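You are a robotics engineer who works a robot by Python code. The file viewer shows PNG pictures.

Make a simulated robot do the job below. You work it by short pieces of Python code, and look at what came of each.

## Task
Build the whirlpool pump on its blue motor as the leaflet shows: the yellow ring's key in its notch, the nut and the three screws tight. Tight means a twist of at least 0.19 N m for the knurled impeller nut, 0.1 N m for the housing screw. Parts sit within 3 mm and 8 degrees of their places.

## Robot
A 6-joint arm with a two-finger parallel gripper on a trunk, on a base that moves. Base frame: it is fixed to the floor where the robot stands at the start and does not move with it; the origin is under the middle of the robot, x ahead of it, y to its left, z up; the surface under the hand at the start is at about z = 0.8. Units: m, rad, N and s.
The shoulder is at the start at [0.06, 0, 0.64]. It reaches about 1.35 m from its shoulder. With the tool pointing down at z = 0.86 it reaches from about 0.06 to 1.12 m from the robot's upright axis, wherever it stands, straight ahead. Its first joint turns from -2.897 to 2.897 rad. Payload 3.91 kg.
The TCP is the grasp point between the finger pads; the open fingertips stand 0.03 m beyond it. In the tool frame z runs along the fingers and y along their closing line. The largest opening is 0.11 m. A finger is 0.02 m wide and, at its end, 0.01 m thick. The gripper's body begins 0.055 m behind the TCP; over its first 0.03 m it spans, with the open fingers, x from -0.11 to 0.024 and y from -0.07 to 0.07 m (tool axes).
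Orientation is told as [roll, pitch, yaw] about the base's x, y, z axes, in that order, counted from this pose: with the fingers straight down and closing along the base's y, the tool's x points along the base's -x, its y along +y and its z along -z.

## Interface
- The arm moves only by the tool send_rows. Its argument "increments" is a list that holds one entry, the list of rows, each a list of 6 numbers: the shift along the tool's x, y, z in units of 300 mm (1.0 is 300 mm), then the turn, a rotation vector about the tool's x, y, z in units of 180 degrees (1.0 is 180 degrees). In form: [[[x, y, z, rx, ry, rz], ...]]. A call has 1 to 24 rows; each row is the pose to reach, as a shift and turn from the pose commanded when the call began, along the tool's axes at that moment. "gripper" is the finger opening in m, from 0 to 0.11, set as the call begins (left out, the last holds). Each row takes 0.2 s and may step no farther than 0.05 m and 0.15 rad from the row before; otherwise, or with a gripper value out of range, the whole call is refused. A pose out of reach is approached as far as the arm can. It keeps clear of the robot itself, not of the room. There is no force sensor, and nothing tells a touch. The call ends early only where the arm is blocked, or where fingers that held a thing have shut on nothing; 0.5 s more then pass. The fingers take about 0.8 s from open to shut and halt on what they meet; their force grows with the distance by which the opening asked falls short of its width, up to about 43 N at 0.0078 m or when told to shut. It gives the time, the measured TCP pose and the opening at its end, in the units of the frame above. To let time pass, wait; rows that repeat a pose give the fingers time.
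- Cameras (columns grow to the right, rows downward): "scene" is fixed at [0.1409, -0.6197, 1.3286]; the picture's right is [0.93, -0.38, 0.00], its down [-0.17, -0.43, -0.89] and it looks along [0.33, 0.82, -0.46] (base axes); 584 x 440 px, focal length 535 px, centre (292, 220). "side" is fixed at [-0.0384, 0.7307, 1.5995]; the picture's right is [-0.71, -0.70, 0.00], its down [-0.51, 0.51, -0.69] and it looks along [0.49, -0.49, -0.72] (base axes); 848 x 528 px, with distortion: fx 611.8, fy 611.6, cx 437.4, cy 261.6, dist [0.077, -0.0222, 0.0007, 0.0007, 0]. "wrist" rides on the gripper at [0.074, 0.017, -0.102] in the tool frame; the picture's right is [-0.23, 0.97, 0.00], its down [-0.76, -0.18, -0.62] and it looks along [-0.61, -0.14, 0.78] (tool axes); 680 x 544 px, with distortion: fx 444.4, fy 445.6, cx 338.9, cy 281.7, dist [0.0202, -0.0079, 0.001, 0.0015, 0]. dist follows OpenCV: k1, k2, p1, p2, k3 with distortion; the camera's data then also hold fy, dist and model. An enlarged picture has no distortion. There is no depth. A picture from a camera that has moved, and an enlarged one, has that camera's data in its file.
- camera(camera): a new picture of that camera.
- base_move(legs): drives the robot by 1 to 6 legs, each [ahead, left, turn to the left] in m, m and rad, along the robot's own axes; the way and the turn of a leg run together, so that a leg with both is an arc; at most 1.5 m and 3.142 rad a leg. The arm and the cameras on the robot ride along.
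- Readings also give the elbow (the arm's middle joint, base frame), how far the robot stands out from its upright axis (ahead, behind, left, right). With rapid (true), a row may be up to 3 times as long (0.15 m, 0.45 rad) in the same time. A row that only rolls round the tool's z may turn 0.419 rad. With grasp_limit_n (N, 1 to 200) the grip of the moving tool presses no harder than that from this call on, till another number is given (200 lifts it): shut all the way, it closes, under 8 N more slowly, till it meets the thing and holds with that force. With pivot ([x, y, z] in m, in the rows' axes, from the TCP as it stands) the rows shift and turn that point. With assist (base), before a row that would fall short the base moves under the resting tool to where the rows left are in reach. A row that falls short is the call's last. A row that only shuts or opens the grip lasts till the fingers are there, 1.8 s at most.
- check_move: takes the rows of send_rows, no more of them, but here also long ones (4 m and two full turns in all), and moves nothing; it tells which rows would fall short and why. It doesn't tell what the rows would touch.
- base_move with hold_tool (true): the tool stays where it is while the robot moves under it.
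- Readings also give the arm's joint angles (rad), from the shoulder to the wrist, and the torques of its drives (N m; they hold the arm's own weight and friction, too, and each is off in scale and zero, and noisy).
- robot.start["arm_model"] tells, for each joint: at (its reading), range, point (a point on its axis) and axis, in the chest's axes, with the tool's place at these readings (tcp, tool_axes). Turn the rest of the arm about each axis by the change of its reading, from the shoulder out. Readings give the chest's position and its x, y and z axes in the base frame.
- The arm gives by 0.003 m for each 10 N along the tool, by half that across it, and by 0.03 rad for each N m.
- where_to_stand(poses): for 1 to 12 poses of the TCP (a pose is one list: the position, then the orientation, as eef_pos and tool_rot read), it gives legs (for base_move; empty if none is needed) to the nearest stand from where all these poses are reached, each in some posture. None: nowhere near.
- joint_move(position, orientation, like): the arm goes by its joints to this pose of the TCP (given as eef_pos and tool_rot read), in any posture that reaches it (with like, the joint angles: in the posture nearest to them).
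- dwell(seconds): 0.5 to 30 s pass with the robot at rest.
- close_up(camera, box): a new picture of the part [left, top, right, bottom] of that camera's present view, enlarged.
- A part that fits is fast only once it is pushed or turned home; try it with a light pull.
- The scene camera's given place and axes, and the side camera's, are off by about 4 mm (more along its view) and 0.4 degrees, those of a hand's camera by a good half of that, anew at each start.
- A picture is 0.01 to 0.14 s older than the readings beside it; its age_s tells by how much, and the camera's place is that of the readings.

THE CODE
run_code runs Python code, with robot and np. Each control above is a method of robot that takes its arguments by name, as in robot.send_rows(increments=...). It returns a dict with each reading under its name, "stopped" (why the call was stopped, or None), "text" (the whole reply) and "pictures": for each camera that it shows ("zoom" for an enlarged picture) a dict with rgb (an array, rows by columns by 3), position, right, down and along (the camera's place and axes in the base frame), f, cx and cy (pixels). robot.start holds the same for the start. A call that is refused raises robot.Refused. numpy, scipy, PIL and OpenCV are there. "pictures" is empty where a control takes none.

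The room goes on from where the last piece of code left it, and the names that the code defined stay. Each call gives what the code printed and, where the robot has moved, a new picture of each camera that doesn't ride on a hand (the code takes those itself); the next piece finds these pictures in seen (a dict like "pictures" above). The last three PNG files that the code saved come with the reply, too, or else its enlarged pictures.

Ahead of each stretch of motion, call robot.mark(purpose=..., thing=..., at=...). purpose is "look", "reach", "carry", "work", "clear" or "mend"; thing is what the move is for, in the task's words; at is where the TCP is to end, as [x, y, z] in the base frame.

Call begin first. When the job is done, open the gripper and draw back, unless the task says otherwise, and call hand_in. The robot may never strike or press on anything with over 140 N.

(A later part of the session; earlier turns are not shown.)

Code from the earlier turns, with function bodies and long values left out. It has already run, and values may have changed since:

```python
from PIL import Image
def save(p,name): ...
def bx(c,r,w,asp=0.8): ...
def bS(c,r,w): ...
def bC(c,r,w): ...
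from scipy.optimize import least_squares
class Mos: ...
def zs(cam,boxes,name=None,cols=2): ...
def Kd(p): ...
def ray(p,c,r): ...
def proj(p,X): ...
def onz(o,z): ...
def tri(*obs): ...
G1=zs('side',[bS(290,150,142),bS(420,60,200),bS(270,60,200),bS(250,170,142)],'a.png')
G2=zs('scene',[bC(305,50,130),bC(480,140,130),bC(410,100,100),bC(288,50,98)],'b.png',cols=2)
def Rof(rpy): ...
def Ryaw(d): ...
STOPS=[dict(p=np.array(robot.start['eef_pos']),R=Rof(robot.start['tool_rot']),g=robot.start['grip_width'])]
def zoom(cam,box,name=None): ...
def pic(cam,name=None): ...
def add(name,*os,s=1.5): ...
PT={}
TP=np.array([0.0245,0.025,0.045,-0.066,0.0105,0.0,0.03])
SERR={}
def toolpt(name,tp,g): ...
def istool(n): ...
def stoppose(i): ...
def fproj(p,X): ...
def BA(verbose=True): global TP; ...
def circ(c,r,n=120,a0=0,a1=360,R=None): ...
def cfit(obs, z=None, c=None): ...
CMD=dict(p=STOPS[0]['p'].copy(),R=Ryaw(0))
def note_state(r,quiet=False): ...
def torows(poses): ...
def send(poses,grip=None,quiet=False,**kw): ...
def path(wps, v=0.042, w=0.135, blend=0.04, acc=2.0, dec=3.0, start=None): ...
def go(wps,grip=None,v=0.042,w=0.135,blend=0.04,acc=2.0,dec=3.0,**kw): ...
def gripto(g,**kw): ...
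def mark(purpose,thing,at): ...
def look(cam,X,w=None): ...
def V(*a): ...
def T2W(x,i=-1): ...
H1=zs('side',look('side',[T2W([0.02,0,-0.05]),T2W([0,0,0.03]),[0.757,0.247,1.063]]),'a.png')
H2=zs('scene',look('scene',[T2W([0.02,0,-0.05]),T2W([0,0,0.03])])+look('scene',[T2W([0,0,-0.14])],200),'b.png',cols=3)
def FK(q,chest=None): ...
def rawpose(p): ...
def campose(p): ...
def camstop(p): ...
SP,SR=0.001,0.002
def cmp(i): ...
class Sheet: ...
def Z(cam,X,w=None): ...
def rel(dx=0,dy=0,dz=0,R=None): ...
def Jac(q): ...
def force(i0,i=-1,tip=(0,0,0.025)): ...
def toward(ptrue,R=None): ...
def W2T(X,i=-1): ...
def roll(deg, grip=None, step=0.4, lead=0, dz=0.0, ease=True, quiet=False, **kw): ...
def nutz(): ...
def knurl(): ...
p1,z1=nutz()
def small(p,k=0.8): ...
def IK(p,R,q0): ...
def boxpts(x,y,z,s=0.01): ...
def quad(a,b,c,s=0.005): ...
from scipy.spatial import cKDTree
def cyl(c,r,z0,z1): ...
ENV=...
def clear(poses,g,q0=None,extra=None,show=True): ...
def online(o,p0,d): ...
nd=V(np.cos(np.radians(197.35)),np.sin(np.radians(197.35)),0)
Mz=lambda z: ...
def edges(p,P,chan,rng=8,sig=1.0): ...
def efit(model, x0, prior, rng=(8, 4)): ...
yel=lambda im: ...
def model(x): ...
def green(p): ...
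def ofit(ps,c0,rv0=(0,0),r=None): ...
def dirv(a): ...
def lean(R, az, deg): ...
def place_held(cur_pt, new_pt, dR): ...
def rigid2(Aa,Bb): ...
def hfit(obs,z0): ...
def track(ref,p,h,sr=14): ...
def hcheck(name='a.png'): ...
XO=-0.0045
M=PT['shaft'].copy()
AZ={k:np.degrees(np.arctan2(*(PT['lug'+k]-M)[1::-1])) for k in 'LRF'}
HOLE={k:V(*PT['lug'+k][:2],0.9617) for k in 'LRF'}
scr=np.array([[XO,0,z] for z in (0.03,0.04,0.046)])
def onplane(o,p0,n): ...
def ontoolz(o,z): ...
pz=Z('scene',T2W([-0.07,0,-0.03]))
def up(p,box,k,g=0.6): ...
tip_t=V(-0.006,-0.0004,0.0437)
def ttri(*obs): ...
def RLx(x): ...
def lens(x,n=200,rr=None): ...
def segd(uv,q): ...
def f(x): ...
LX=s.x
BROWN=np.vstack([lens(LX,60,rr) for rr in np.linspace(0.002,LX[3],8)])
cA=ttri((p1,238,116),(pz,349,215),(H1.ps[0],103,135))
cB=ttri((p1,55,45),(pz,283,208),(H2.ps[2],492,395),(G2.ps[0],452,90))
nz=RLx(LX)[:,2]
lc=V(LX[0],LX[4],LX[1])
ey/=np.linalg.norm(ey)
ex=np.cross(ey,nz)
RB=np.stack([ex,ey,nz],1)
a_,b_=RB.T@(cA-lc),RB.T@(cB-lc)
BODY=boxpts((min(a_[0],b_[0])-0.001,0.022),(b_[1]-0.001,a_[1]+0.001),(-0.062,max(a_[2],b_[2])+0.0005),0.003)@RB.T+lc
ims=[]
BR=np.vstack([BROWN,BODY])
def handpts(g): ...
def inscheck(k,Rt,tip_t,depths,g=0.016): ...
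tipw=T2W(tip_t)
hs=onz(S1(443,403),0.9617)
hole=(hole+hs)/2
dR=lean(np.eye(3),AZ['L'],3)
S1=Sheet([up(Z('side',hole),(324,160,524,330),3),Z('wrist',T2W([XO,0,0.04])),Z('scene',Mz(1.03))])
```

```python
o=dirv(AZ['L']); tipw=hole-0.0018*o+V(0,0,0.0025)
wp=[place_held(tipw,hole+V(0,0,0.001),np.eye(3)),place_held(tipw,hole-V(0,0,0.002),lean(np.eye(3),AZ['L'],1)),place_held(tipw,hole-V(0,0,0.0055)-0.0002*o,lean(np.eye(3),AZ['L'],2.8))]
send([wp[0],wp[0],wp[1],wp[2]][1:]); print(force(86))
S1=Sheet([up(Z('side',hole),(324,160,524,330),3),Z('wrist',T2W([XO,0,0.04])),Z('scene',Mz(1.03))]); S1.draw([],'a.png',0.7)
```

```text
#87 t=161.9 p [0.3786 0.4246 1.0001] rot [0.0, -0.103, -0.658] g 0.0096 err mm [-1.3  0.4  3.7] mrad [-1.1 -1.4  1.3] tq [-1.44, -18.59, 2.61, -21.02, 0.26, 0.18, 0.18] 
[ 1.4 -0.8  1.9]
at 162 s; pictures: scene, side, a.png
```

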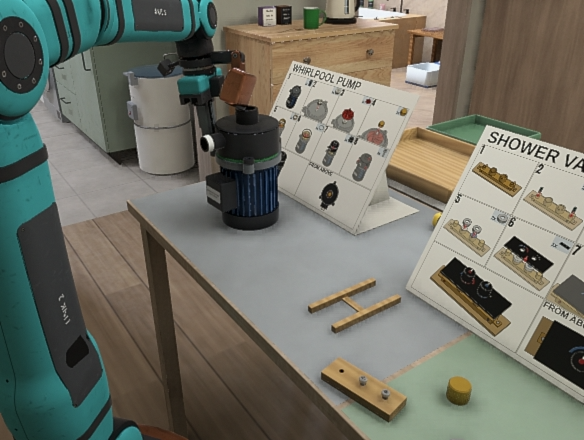

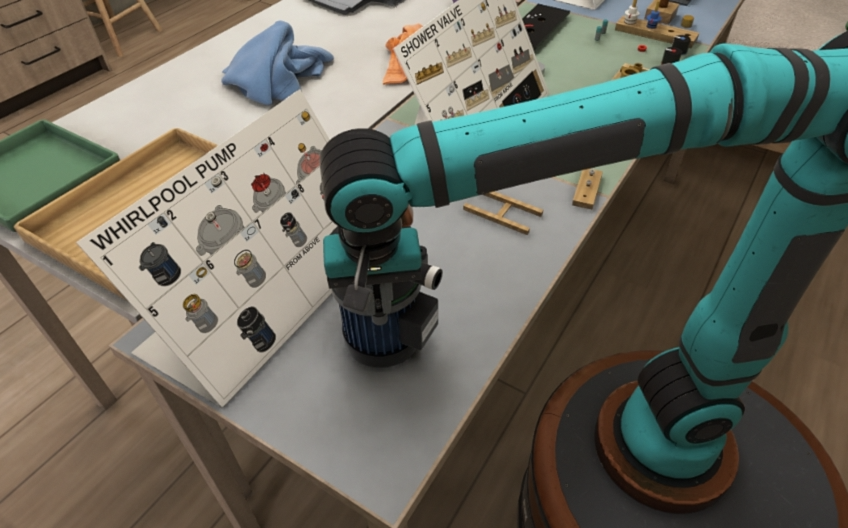

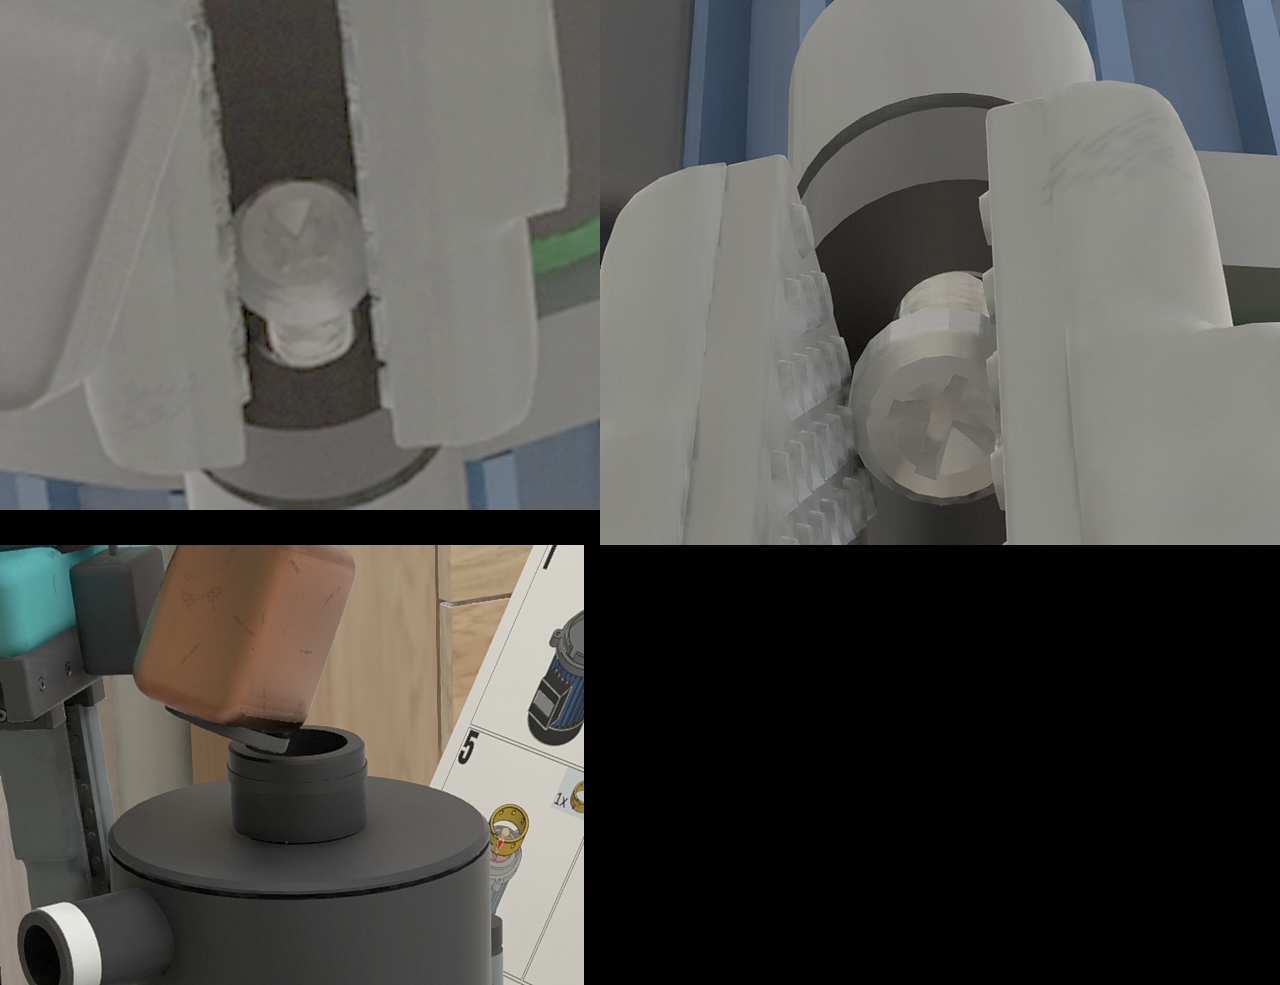

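```python
send([rel(*(-0.0008*o))]); gripto(0.018)
S1=Sheet([up(Z('side',hole),(324,160,524,330),3),Z('wrist',T2W([XO,0,0.04]))]); S1.draw([],'a.png',0.7)
```

```text
#88 t=162.2 p [0.3785 0.4247 1.    ] rot [0.0, -0.105, -0.658] g 0.0096 err mm [-2.1  1.   3.6] mrad [-2.3 -3.   1.3] tq [-0.57, -17.82, 2.7, -22.49, 0.06, 0.1, 0.07] 
#89 t=163.2 p [0.3787 0.4227 0.999 ] rot [-0.002, -0.103, -0.658] g 0.0176 err mm [-1.9 -1.   2.6] mrad [-2.7 -0.2  1.1] tq [-0.33, -19.09, 2.71, -22.09, -0.44, 0.17, 0.08]
at 163 s; pictures: scene, side, a.png
```

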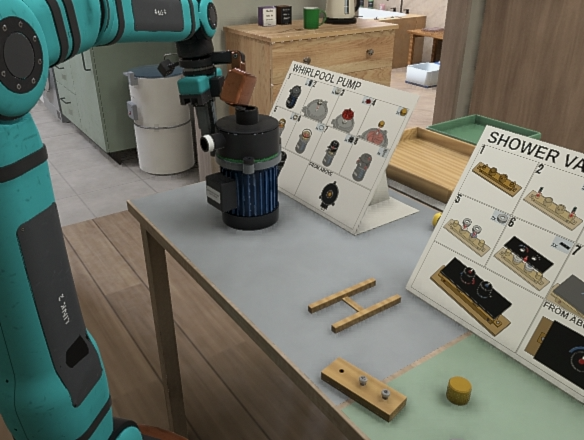

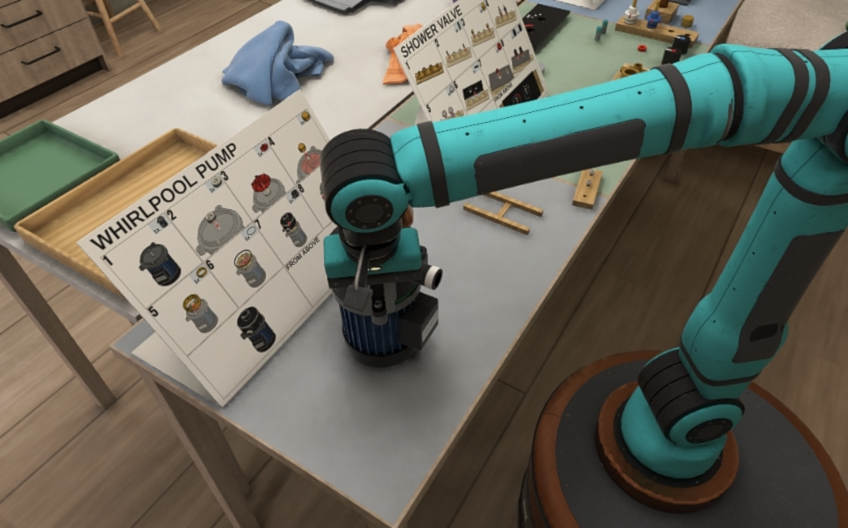

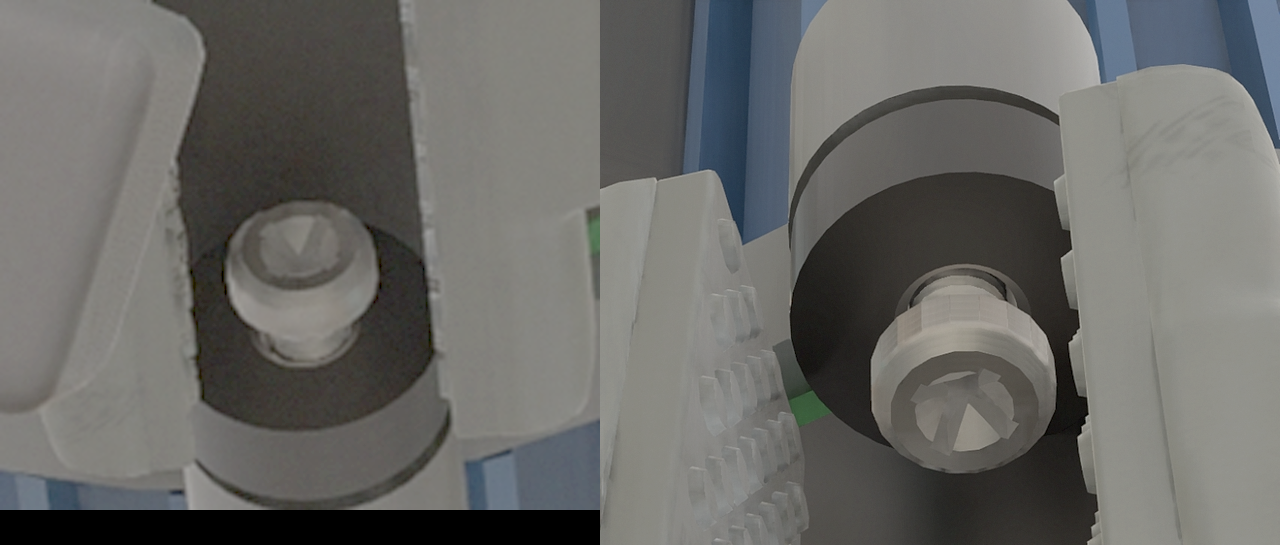

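```python
HT=V(-0.005,0,0.0248)   # where the head's top is to sit in the tool frame
def Rlean(yaw,deg=12): return lean(Ryaw(yaw),yaw+180,deg)
ENV['motor']=cKDTree(np.vstack([cyl(M,0.085,0.8,0.962),cyl(M,0.064,0.95,1.01),cyl(M,0.023,1.0,1.04),cyl(M+0.083*nd,0.018,0.968,1.002)]))
s2=PT['scr2'].copy(); Rs=Rlean(25); g2=s2-Rs@HT
mark('clear','housing screw',CMD['p']+V(0,0,0.07))
wp=[rel(*(0.012*o+V(0,0,0.085))),(V(0.385,0.0,1.03),Rlean(10)),(g2+V(0,0,0.09),Rs),(g2+V(0,0.0008,0.012),Rs)]
P=path(wp,blend=0.04,dec=4); clear(P[2:],0.024)
mark('reach','housing screw',g2)
send(P,grip=0.024)
S1=Sheet([Z('side',T2W([0,0,-0.01])),Z('scene',T2W([0,0,0.02])),Z('wrist',s2)],'a.png')
```

```text
20 rows; joint margin 0.28 {('hand', 'motor'): (30, 3), ('hand', 'table'): (27, 19)} [ 0.53 -0.35  0.    2.29  0.19  1.1  -1.04]
#90 t=168.9 p [ 0.4169 -0.1665  0.859 ] rot [-0.002, -0.208, 0.439] g 0.0238 err mm [ 0.3 -0.3  1.2] mrad [-2.4  0.5  2.3] tq [-1.34, -5.86, 3.61, -21.31, 0.12, 0.0, 0.15]
at 169 s; pictures: scene, side, a.png
```

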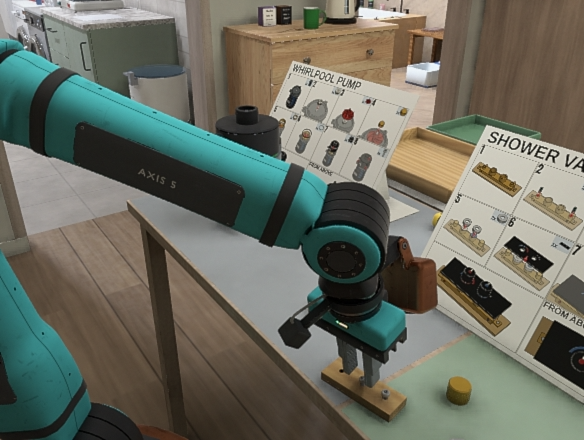

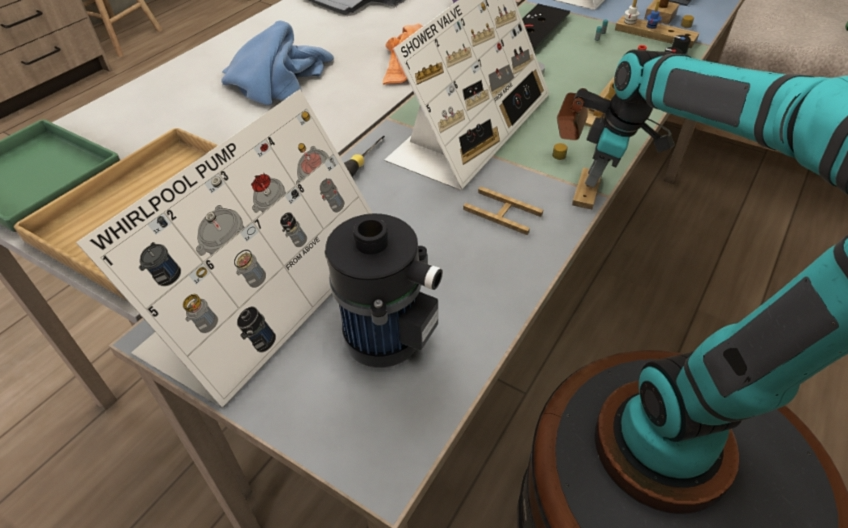

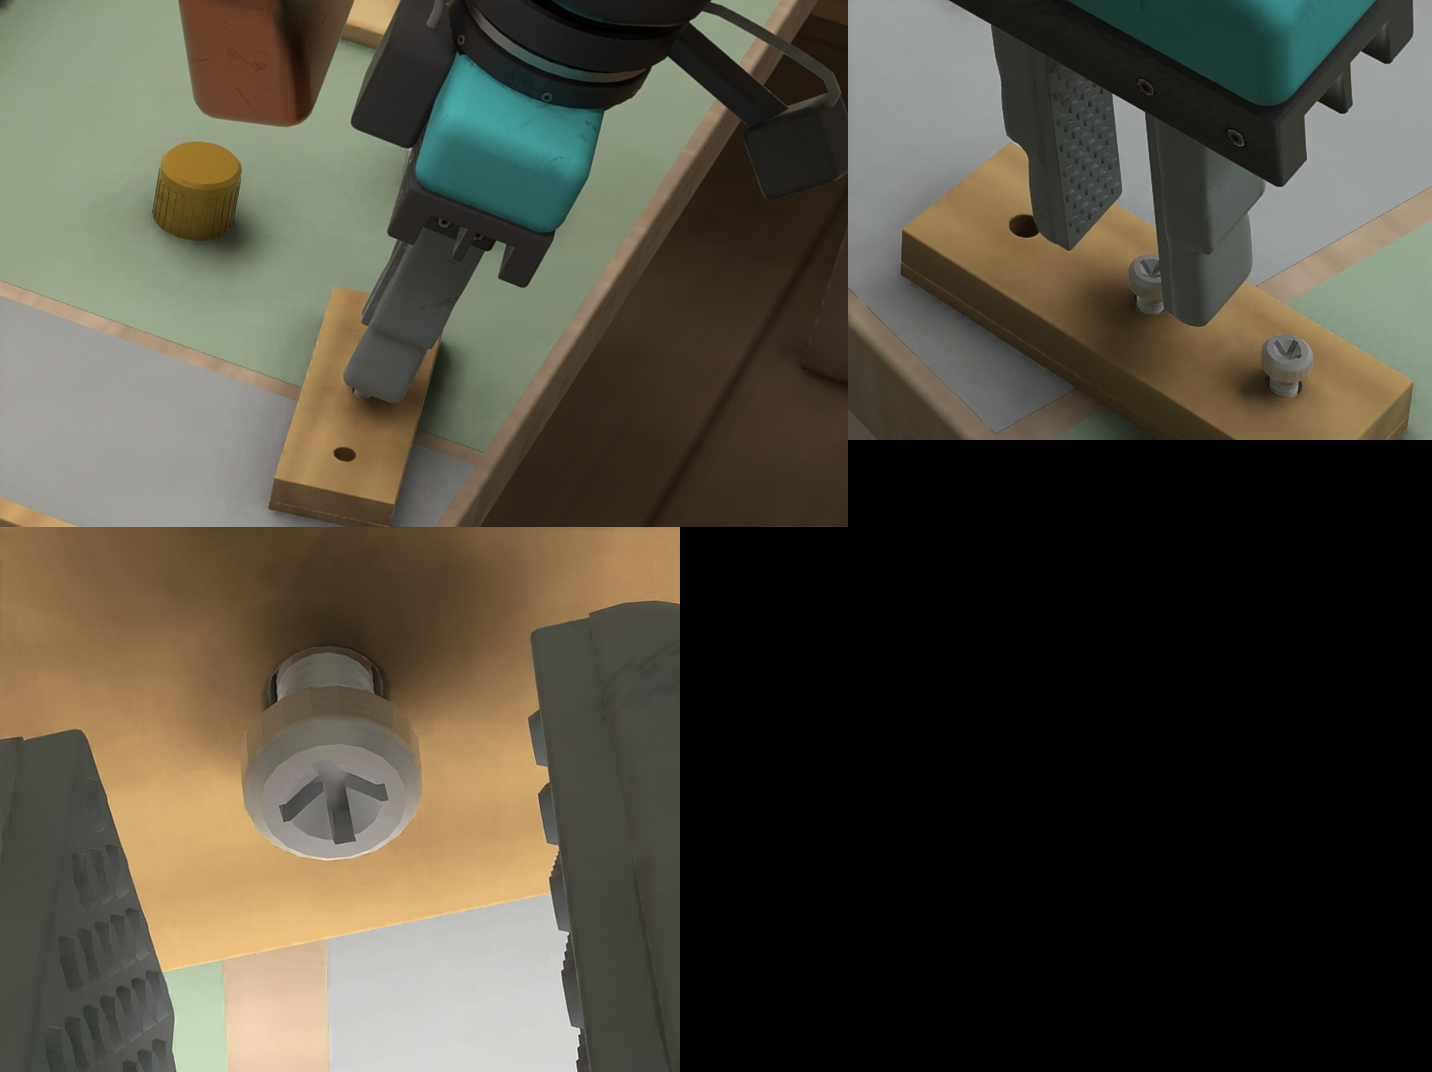

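```python
add('rs-1',S1(1146,87)); add('rs-2',S1(1236,137)); add('scr2',S1(333,802))
BA(False); cmp(len(STOPS)-1); s2=PT['scr2'].copy(); print(s2,W2T(s2))
g2=s2-Rs@HT
go([toward(g2)],v=0.007,acc=1,dec=2)
gripto(0.0,grasp_limit_n=15)
Sg=Z('wrist',T2W(HT))
if 0.008<STOPS[-1]['g']<0.012:
    k='R'; Rk=Rlean(AZ[k]+180); o=dirv(AZ[k])
    t=HOLE[k]+V(0,0,0.020+0.006)-Rk@HT
    wp=[rel(0,0,0.05),(t+0.05*o+V(0,0,0.04),Rk),(t+0.003*o+V(0,0,0.012),Rk),(t+0.001*o+V(0,0.0006,-0.002),Rk)]
    P=path(wp,blend=0.04,acc=3,dec=5); clear(P[2:],0.011,extra=scr)
    print(inscheck(k,Rk,HT+Rk.T@V(0,0,-0.02),(0,0.005,0.011)))
    mark('carry','housing screw',t-V(0,0,0.016))
    send(P)
    S1=Sheet([Z('side',HOLE[k]+V(0,0,0.01)),Z('scene',T2W([0,0,-0.005])),Sg,Z('wrist',T2W([XO,0,0.04]))]); S1.draw([],'a.png',0.7)
```

```text
90 eef [ 0.1 -0.3 -0. ] [ 0.  -0.1 -0.1] cmd [-0.2  0.  -1.2] [ 2.4 -0.5 -2.3] cam
[ 0.4258 -0.1631  0.8225] [-0.0017 -0.001   0.0377]
#91 t=170.0 p [ 0.4169 -0.1675  0.8467] rot [-0.002, -0.208, 0.439] g 0.0238 err mm [ 0.4 -0.2  2.2] mrad [-2.4  0.5  2.3] tq [-0.88, -5.38, 2.73, -21.73, 0.22, -0.1, 0.24] 
#92 t=171.5 p [ 0.4168 -0.1679  0.8468] rot [0.0, -0.206, 0.439] g 0.01 err mm [ 0.3 -0.6  2.3] mrad [-1.5  3.1  2.7] tq [-1.15, -5.73, 2.98, -22.51, 0.12, 0.1, 0.15] 
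16 rows; joint margin 0.33 {('hand', 'motor'): (4, 15), ('held', 'motor'): (3, 15)} [-0.63 -0.28  0.    1.96  0.13  1.3  -0.66]
([17.3, 12.3, 6.3], 'wall', np.float64(3.8))
#93 t=175.6 p [0.4215 0.2923 1.0102] rot [0.003, -0.209, 1.263] g 0.0099 err mm [ 0.6 -0.1  1.3] mrad [0.5 2.9 1.2] tq [-0.26, -10.0, 2.93, -22.01, 0.24, -0.26, 0.17]
at 176 s; pictures: scene, side, a.png
```

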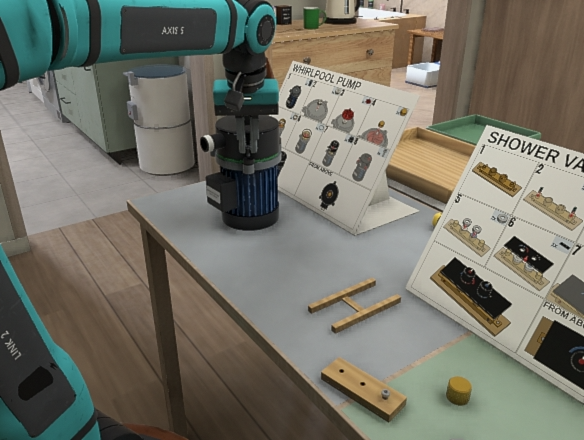

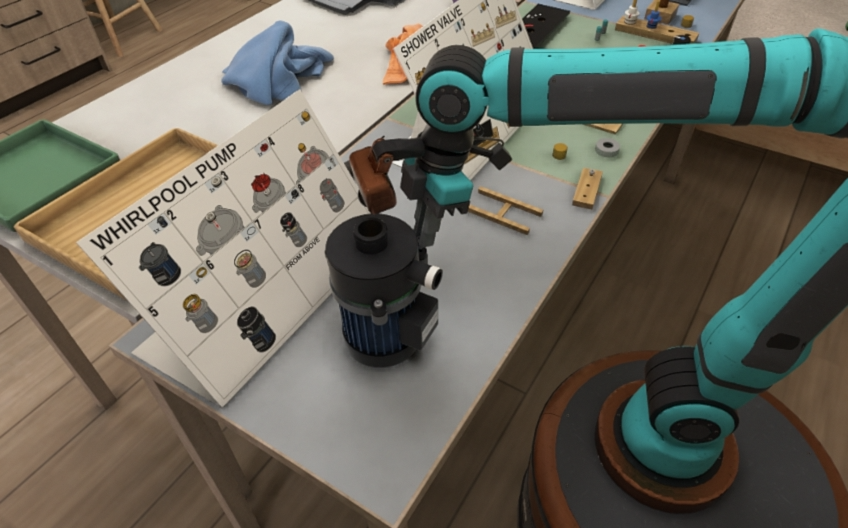

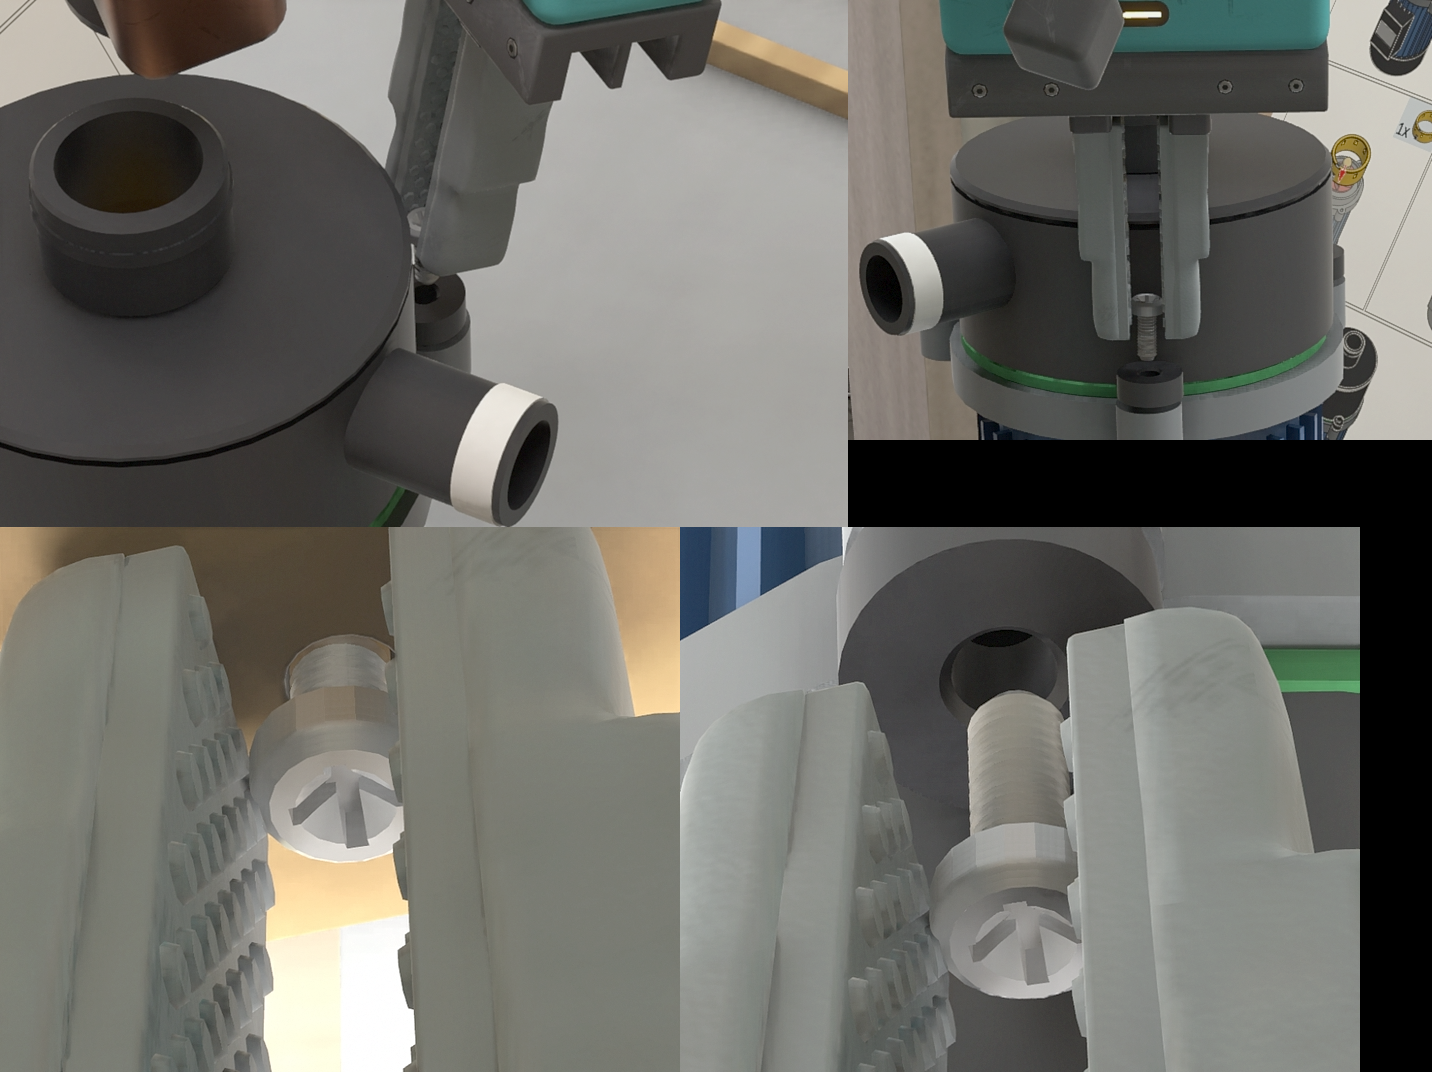

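```python
add('rs+2',S1(979,91)); add('rs+1',S1(1051,90)); add('rs-1',S1(1225,87)); add('rs-2',S1(1296,86))
add('holeR',S1(1003,676),S1(1150,373),S1(424,293),s=1.5)
BA(False); cmp(len(STOPS)-1)
tipw,e=tri(S1(1016,720),S1(1147,358)); hd,e2=tri(S1(1026,944),S1(1146,298)); hole=PT['holeR'].copy(); print(tipw,e,hd,e2,hole,1000*(tipw-hole),1000*(hd-hole))
tipw=onz(S1(1016,720),tipw[2]); print(1000*(tipw-hole),W2T(tipw),W2T(hd))
```

```text
93 eef [-0.2  0.2 -0.1] [ 0.  -0.2  0. ] cmd [-0.8  0.3 -1.4] [-0.4 -3.1 -1.2] cam
[0.4244 0.3025 0.9669] [np.float64(0.07), np.float64(0.07)] [0.4247 0.3021 0.9871] [np.float64(0.13), np.float64(0.13)] [0.4252 0.3028 0.9617] [-0.8425 -0.2858  5.2333] [-0.4667 -0.6747 25.4071]
[-0.776  -0.2927  5.2333] [-0.0016  0.0004  0.0447] [-0.0055  0.0001  0.0249]
at 176 s; pictures: none, as the robot has not moved
```

```python
i0=len(STOPS)-1
go([rel(0.0008,0.0003,-0.003),rel(0.0007,0.0004,-0.0145)],v=0.0035,blend=0.001,acc=1,dec=1,grasp_limit_n=8); print(force(i0))
S1=Sheet([Z('scene',T2W([0,0,-0.005])),Z('wrist',T2W([XO,0,0.04]))]); S1.draw([],'a.png',0.7)
```

```text
#94 t=177.5 p [0.4212 0.2918 0.9969] rot [0.001, -0.21, 1.263] g 0.0099 err mm [-0.4 -1.   2.5] mrad [0.8 0.8 0.8] tq [-0.21, -11.5, 2.57, -21.9, 0.21, 0.18, 0.13] 
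[ 1.6  1.5 -1. ]
at 178 s; pictures: scene, side, a.png
```

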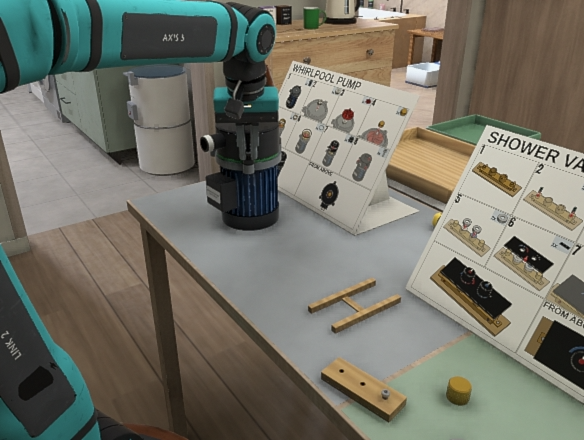

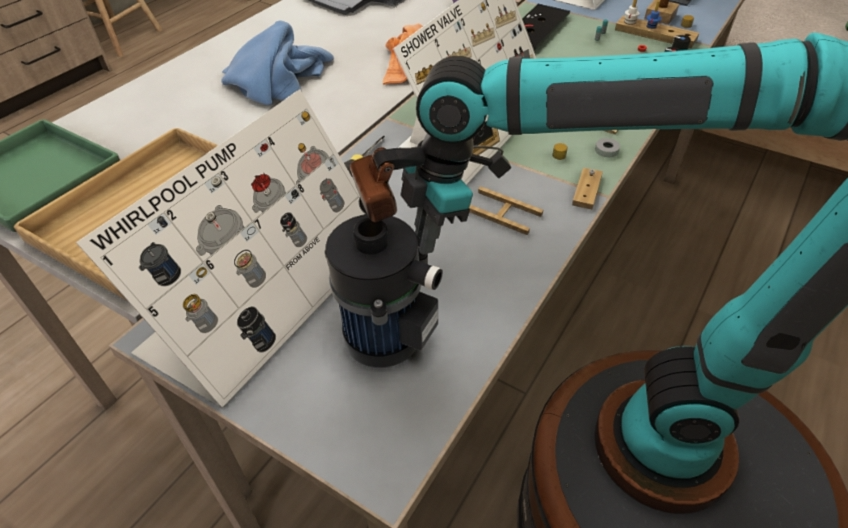

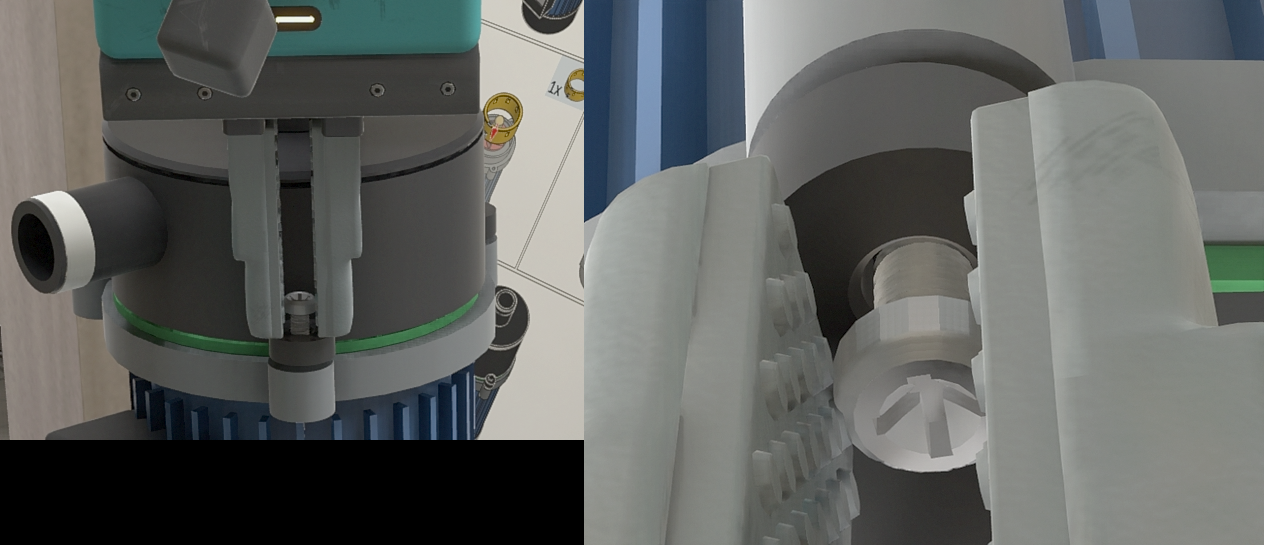

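```python
mark('clear','housing screw',CMD['p']+V(0,0,0.05))
gripto(0.019)
Sg=Z('wrist',T2W([XO,0,0.04])); Sh=Z('scene',HOLE['R'])
s3=PT['scr3'].copy(); Rs=Rlean(125); g3=s3-Rs@HT
wp=[rel(*(0.012*o+V(0,0,0.05))),(g3+V(0,0,0.1),Rs),(g3+V(0,0.0003,0.012),Rs)]
P=path(wp,blend=0.04,dec=4); clear(P[2:],0.024)
mark('reach','housing screw',g3)
send(P,grip=0.024)
S1=Sheet([Sg,Sh,Z('wrist',s3),Z('scene',T2W([0,0,0.0]))],'a.png')
```

```text
#95 t=178.1 p [0.4207 0.2925 0.995 ] rot [0.003, -0.21, 1.263] g 0.0191 err mm [-0.9 -0.3  0.6] mrad [1.4 2.6 1.2] tq [-1.22, -9.6, 2.76, -22.84, 0.06, -0.07, 0.17] 
16 rows; joint margin 0.27 {('hand', 'table'): (27, 15)} [ 0.53 -0.16  0.    2.13  0.09  1.36 -2.73]
#96 t=182.7 p [ 0.4461 -0.2041  0.8605] rot [0.002, -0.211, 2.181] g 0.024 err mm [-0.1 -1.7  2.7] mrad [ 0.2  2.5 -0.2] tq [-0.98, -15.83, 3.07, -20.76, 0.2, 0.62, 0.05]
at 183 s; pictures: scene, side, a.png
```

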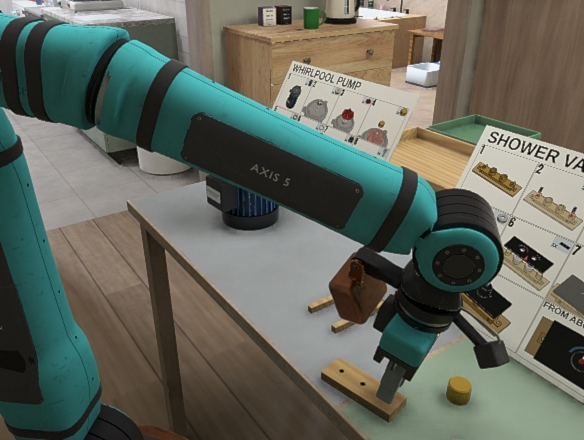

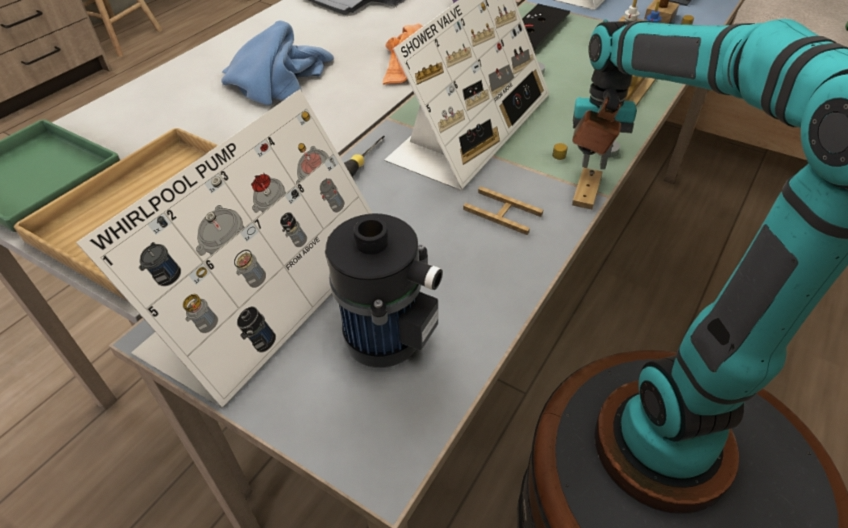

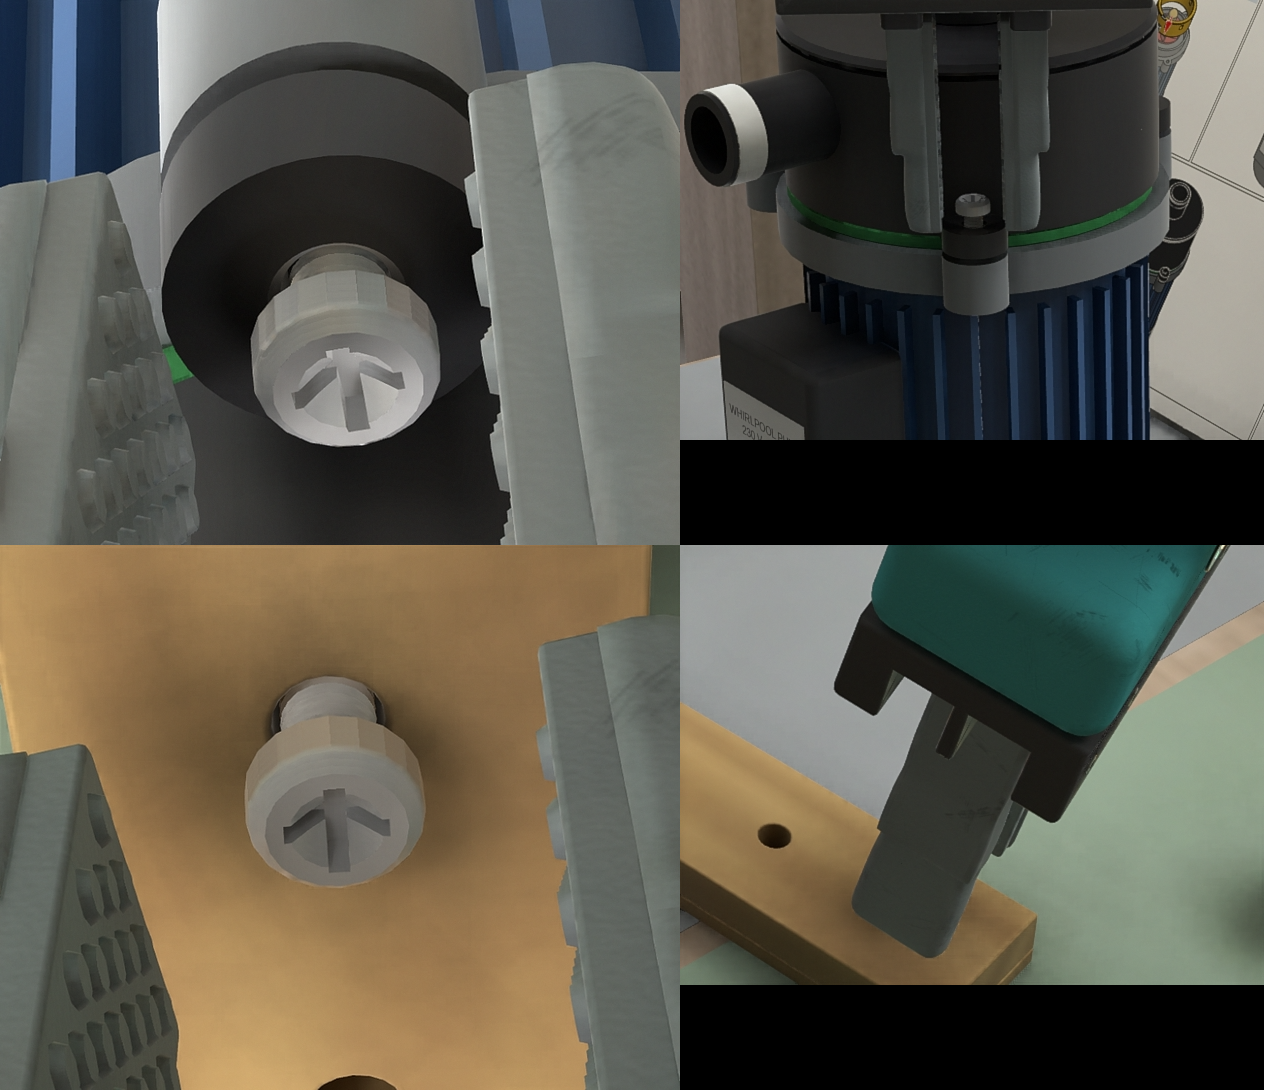

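```python
add('scr3',S1(337,831)); add('headR',S1(348,390),S1(973,200),s=1.5)
BA(False); cmp(len(STOPS)-1); s3=PT['scr3'].copy(); print(s3,W2T(s3),PT['headR'])
g3=s3-Rs@HT
go([toward(g3)],v=0.007,acc=1,dec=2)
gripto(0.0,grasp_limit_n=15)
Sg=Z('wrist',T2W(HT))
k='F'; Rk=Rlean(AZ[k]+180); o=dirv(AZ[k])
t=HOLE[k]+V(0,0,0.020+0.006)-Rk@HT
wp=[rel(0,0,0.05),(V(0.50,0.12,1.0),Rlean(160)),(t+0.03*o+V(0,-0.02,0.065),Rlean(AZ[k]+176)),(t+0.003*o+V(0,0,0.015),Rk),(t+0.001*o+V(0,0.0006,-0.002),Rk)]
P=path(wp,blend=0.05,acc=3,dec=5); clear(P[2:-3],0.011,extra=scr); clear(P[2:],0.011,extra=scr)
```

```text
96 eef [0.2 0.3 0.2] [ 0.1 -0.  -0. ] cmd [ 0.3  2.  -2.5] [-0.1 -2.5  0.2] cam
[ 0.4405 -0.1942  0.8227] [-0.0034 -0.0015  0.0392] [0.4241 0.3022 0.9702]
#97 t=183.9 p [ 0.4458 -0.2021  0.8458] rot [0.002, -0.211, 2.181] g 0.024 err mm [-0.7 -1.7  2.4] mrad [ 0.2  2.5 -0.2] tq [-1.06, -16.21, 2.99, -20.99, 0.1, 0.48, 0.12] 
#98 t=185.0 p [ 0.4453 -0.2022  0.8456] rot [0.0, -0.209, 2.183] g 0.0097 err mm [-1.2 -1.8  2.2] mrad [-0.4 -0.3  1.3] tq [-0.46, -15.31, 3.16, -20.39, 0.08, 0.48, 0.06] 
17 rows; joint margin 0.25 {('hand', 'motor'): (15, 16), ('held', 'motor'): (16, 16)} [-0.66  0.11  0.    1.51  0.08  1.72 -2.76]
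20 rows; joint margin 0.23 {('hand', 'motor'): (5, 19), ('held', 'motor'): (3, 19)} [-0.68  0.1   0.    1.59  0.08  1.66 -2.77]
at 185 s; pictures: scene, side, 409_zoom.png
```

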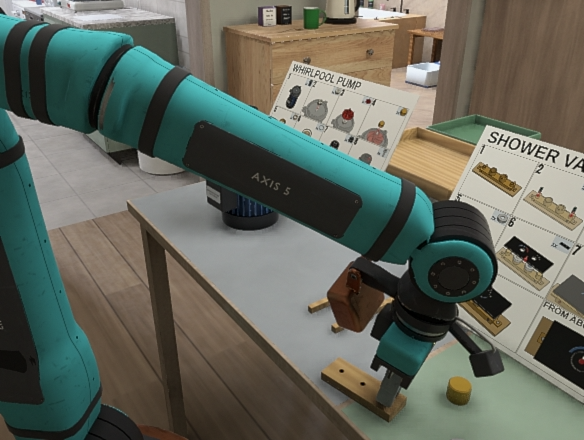

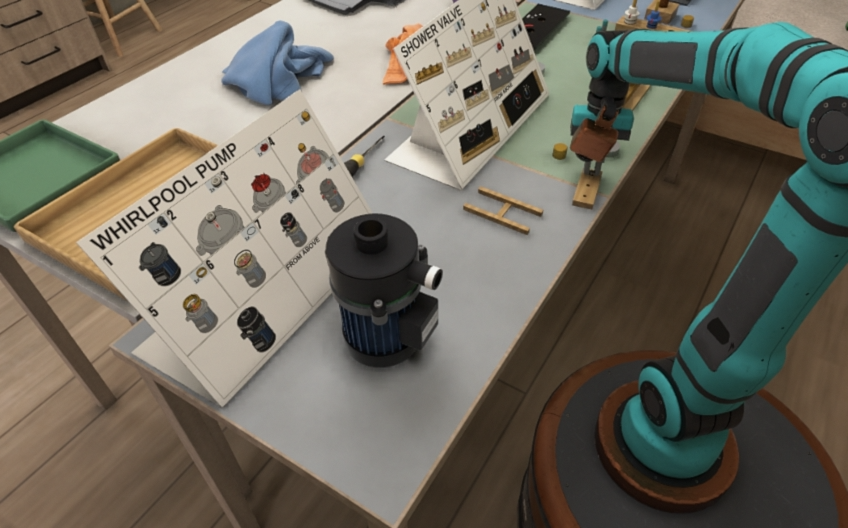

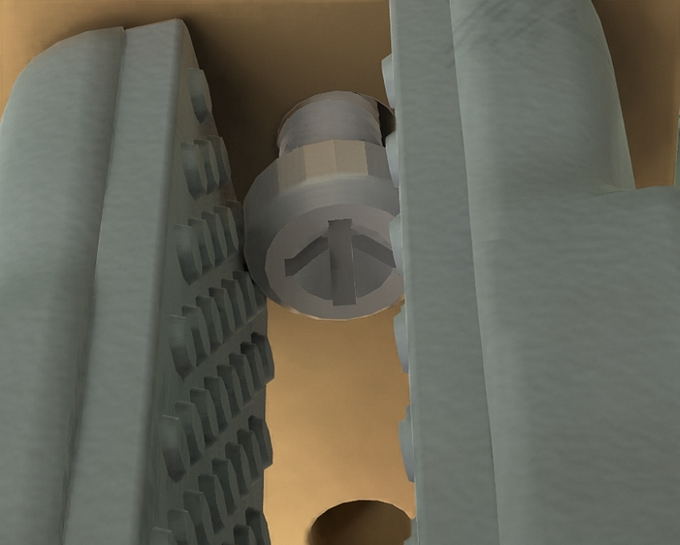

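```python
mark('carry','housing screw',t-V(0,0,0.016))
send(P)
S1=Sheet([Z('side',T2W([0,0,-0.02])),Z('scene',T2W([0,0,-0.005])),pic('wrist'),Z('wrist',T2W([XO,0,0.04]))]); S1.draw([],'a.png',0.7)
```

```text
#99 t=190.6 p [0.5266 0.3964 1.0122] rot [-0.001, -0.207, -2.834] g 0.0097 err mm [ 0.1 -1.2  3.3] mrad [ 1.7 -2.   1.8] tq [-0.47, -29.87, 2.33, -21.65, -0.04, 0.59, 0.1]
at 191 s; pictures: scene, side, a.png
```

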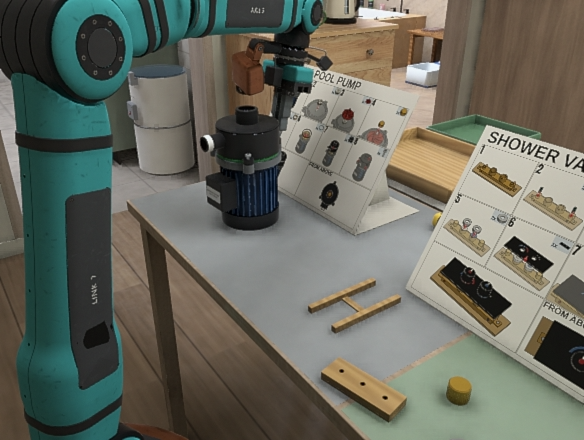

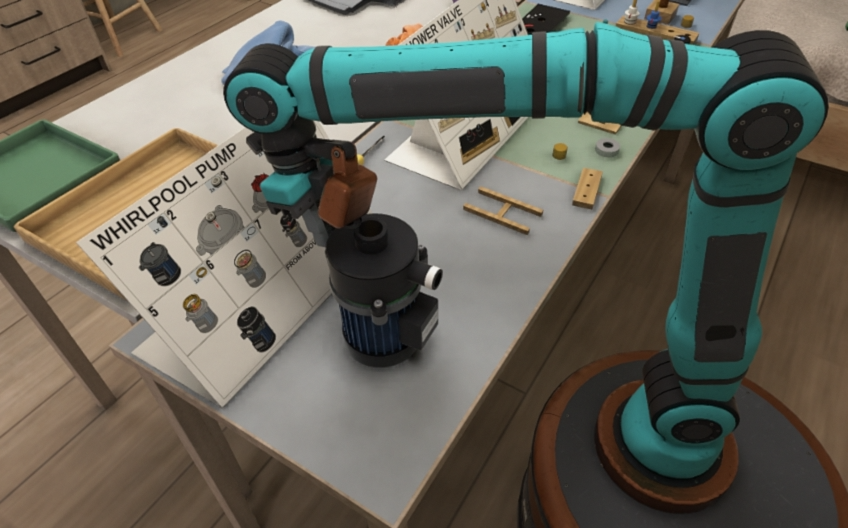

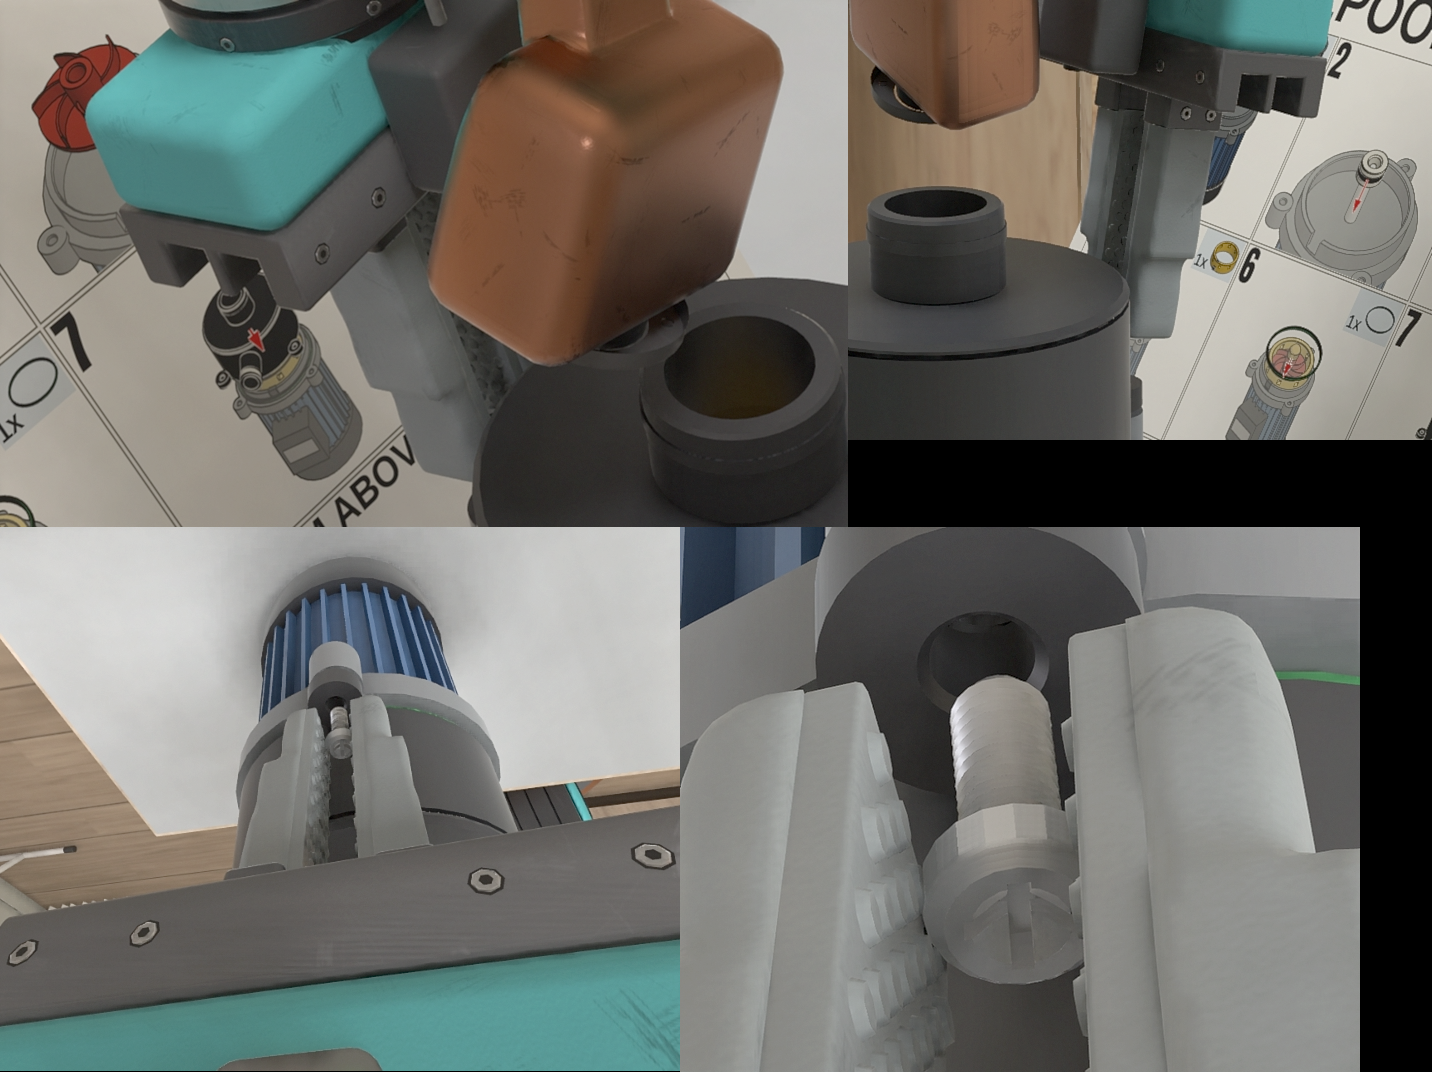

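```python
def toolpt(name,tp,g):
    if name[:2] in('rs','rb'):
        return np.array([tp[0]*(1 if name[1]=='s' else -1),(1 if name[2]=='+' else -1)*tp[int(name[3])],tp[3]])
    return np.array([(1 if name[1]=='+' else -1)*tp[4],(1 if name[2]=='+' else -1)*(g/2+tp[5]),tp[6]])
def istool(n): return n[:2] in('rs','rb','f+','f-')
def fixstop(obs,world=(),i=-1):
    i%=len(STOPS)
    def f(e):
        SERR[i]=e.copy(); R,t=stoppose(i)
        return np.concatenate([(fproj(o[0],t+R@toolpt(n,TP,STOPS[i]['g']))-o[1:])/1.2 for n,o in obs]+[(fproj(o[0],X)-o[1:])/s for X,o,s in world]+[e/[SR,SR,SR,SP,SP,SP]])
    s=least_squares(f,np.zeros(6),x_scale=0.001); f(s.x); print('fix',np.round(1000*s.x,1),'res',np.round(s.fun[:-6],1))
fixstop([('rb+2',S1(1200,78)),('rb+1',S1(1160,66)),('rb-2',S1(322,254)),('rb-1',S1(378,197))])
hd_t=W2T(onz((Sg,341,263),0.8226),Sg['stop']); print(hd_t)
hd=T2W(ontoolz(S1(1019,924),hd_t[2])); tipw=onz(S1(999,705),hd[2]-0.0202); hole=onz(S1(983,662),0.9617)
print(hole,PT['lugF'],1000*(tipw-hole),1000*(hd-hole),W2T(tipw))
```

```text
fix [ 0.6  0.1 -0.5 -0.2  0.2 -1.2] res [ 0.4 -0.8  0.5 -0.5  0.1 -0.1  0.3  0.7]
[-0.004  -0.      0.0244]
[0.5161 0.3948 0.9617] [0.516  0.3937 0.9519] [ 1.414  -0.6028  6.0939] [ 1.9192 -0.724  26.2939] [-0.0001 -0.0003  0.0442]
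at 191 s; pictures: none, as the robot has not moved
```

```python
tip_t=W2T(tipw); i0=len(STOPS)-1
send([rel(-0.0008,0.0006,-0.003),rel(-0.0011,0.0009,-0.0055)]); print(force(i0))
S1=Sheet([Z('scene',T2W([0,0,-0.005])),Z('wrist',T2W([XO,0,0.04]))]); S1.draw([np.array([T2W(tip_t)])],'a.png',0.7)
```

```text
#100 t=191.6 p [0.5255 0.3975 1.0057] rot [-0.001, -0.207, -2.836] g 0.0097 err mm [ 0.1 -1.   2.3] mrad [ 1.7 -2.  -0.2] tq [-0.94, -29.07, 2.58, -21.3, 0.21, 0.55, 0.21] 
[ 0.6 -0.9  0.9]
at 192 s; pictures: scene, side, a.png
```

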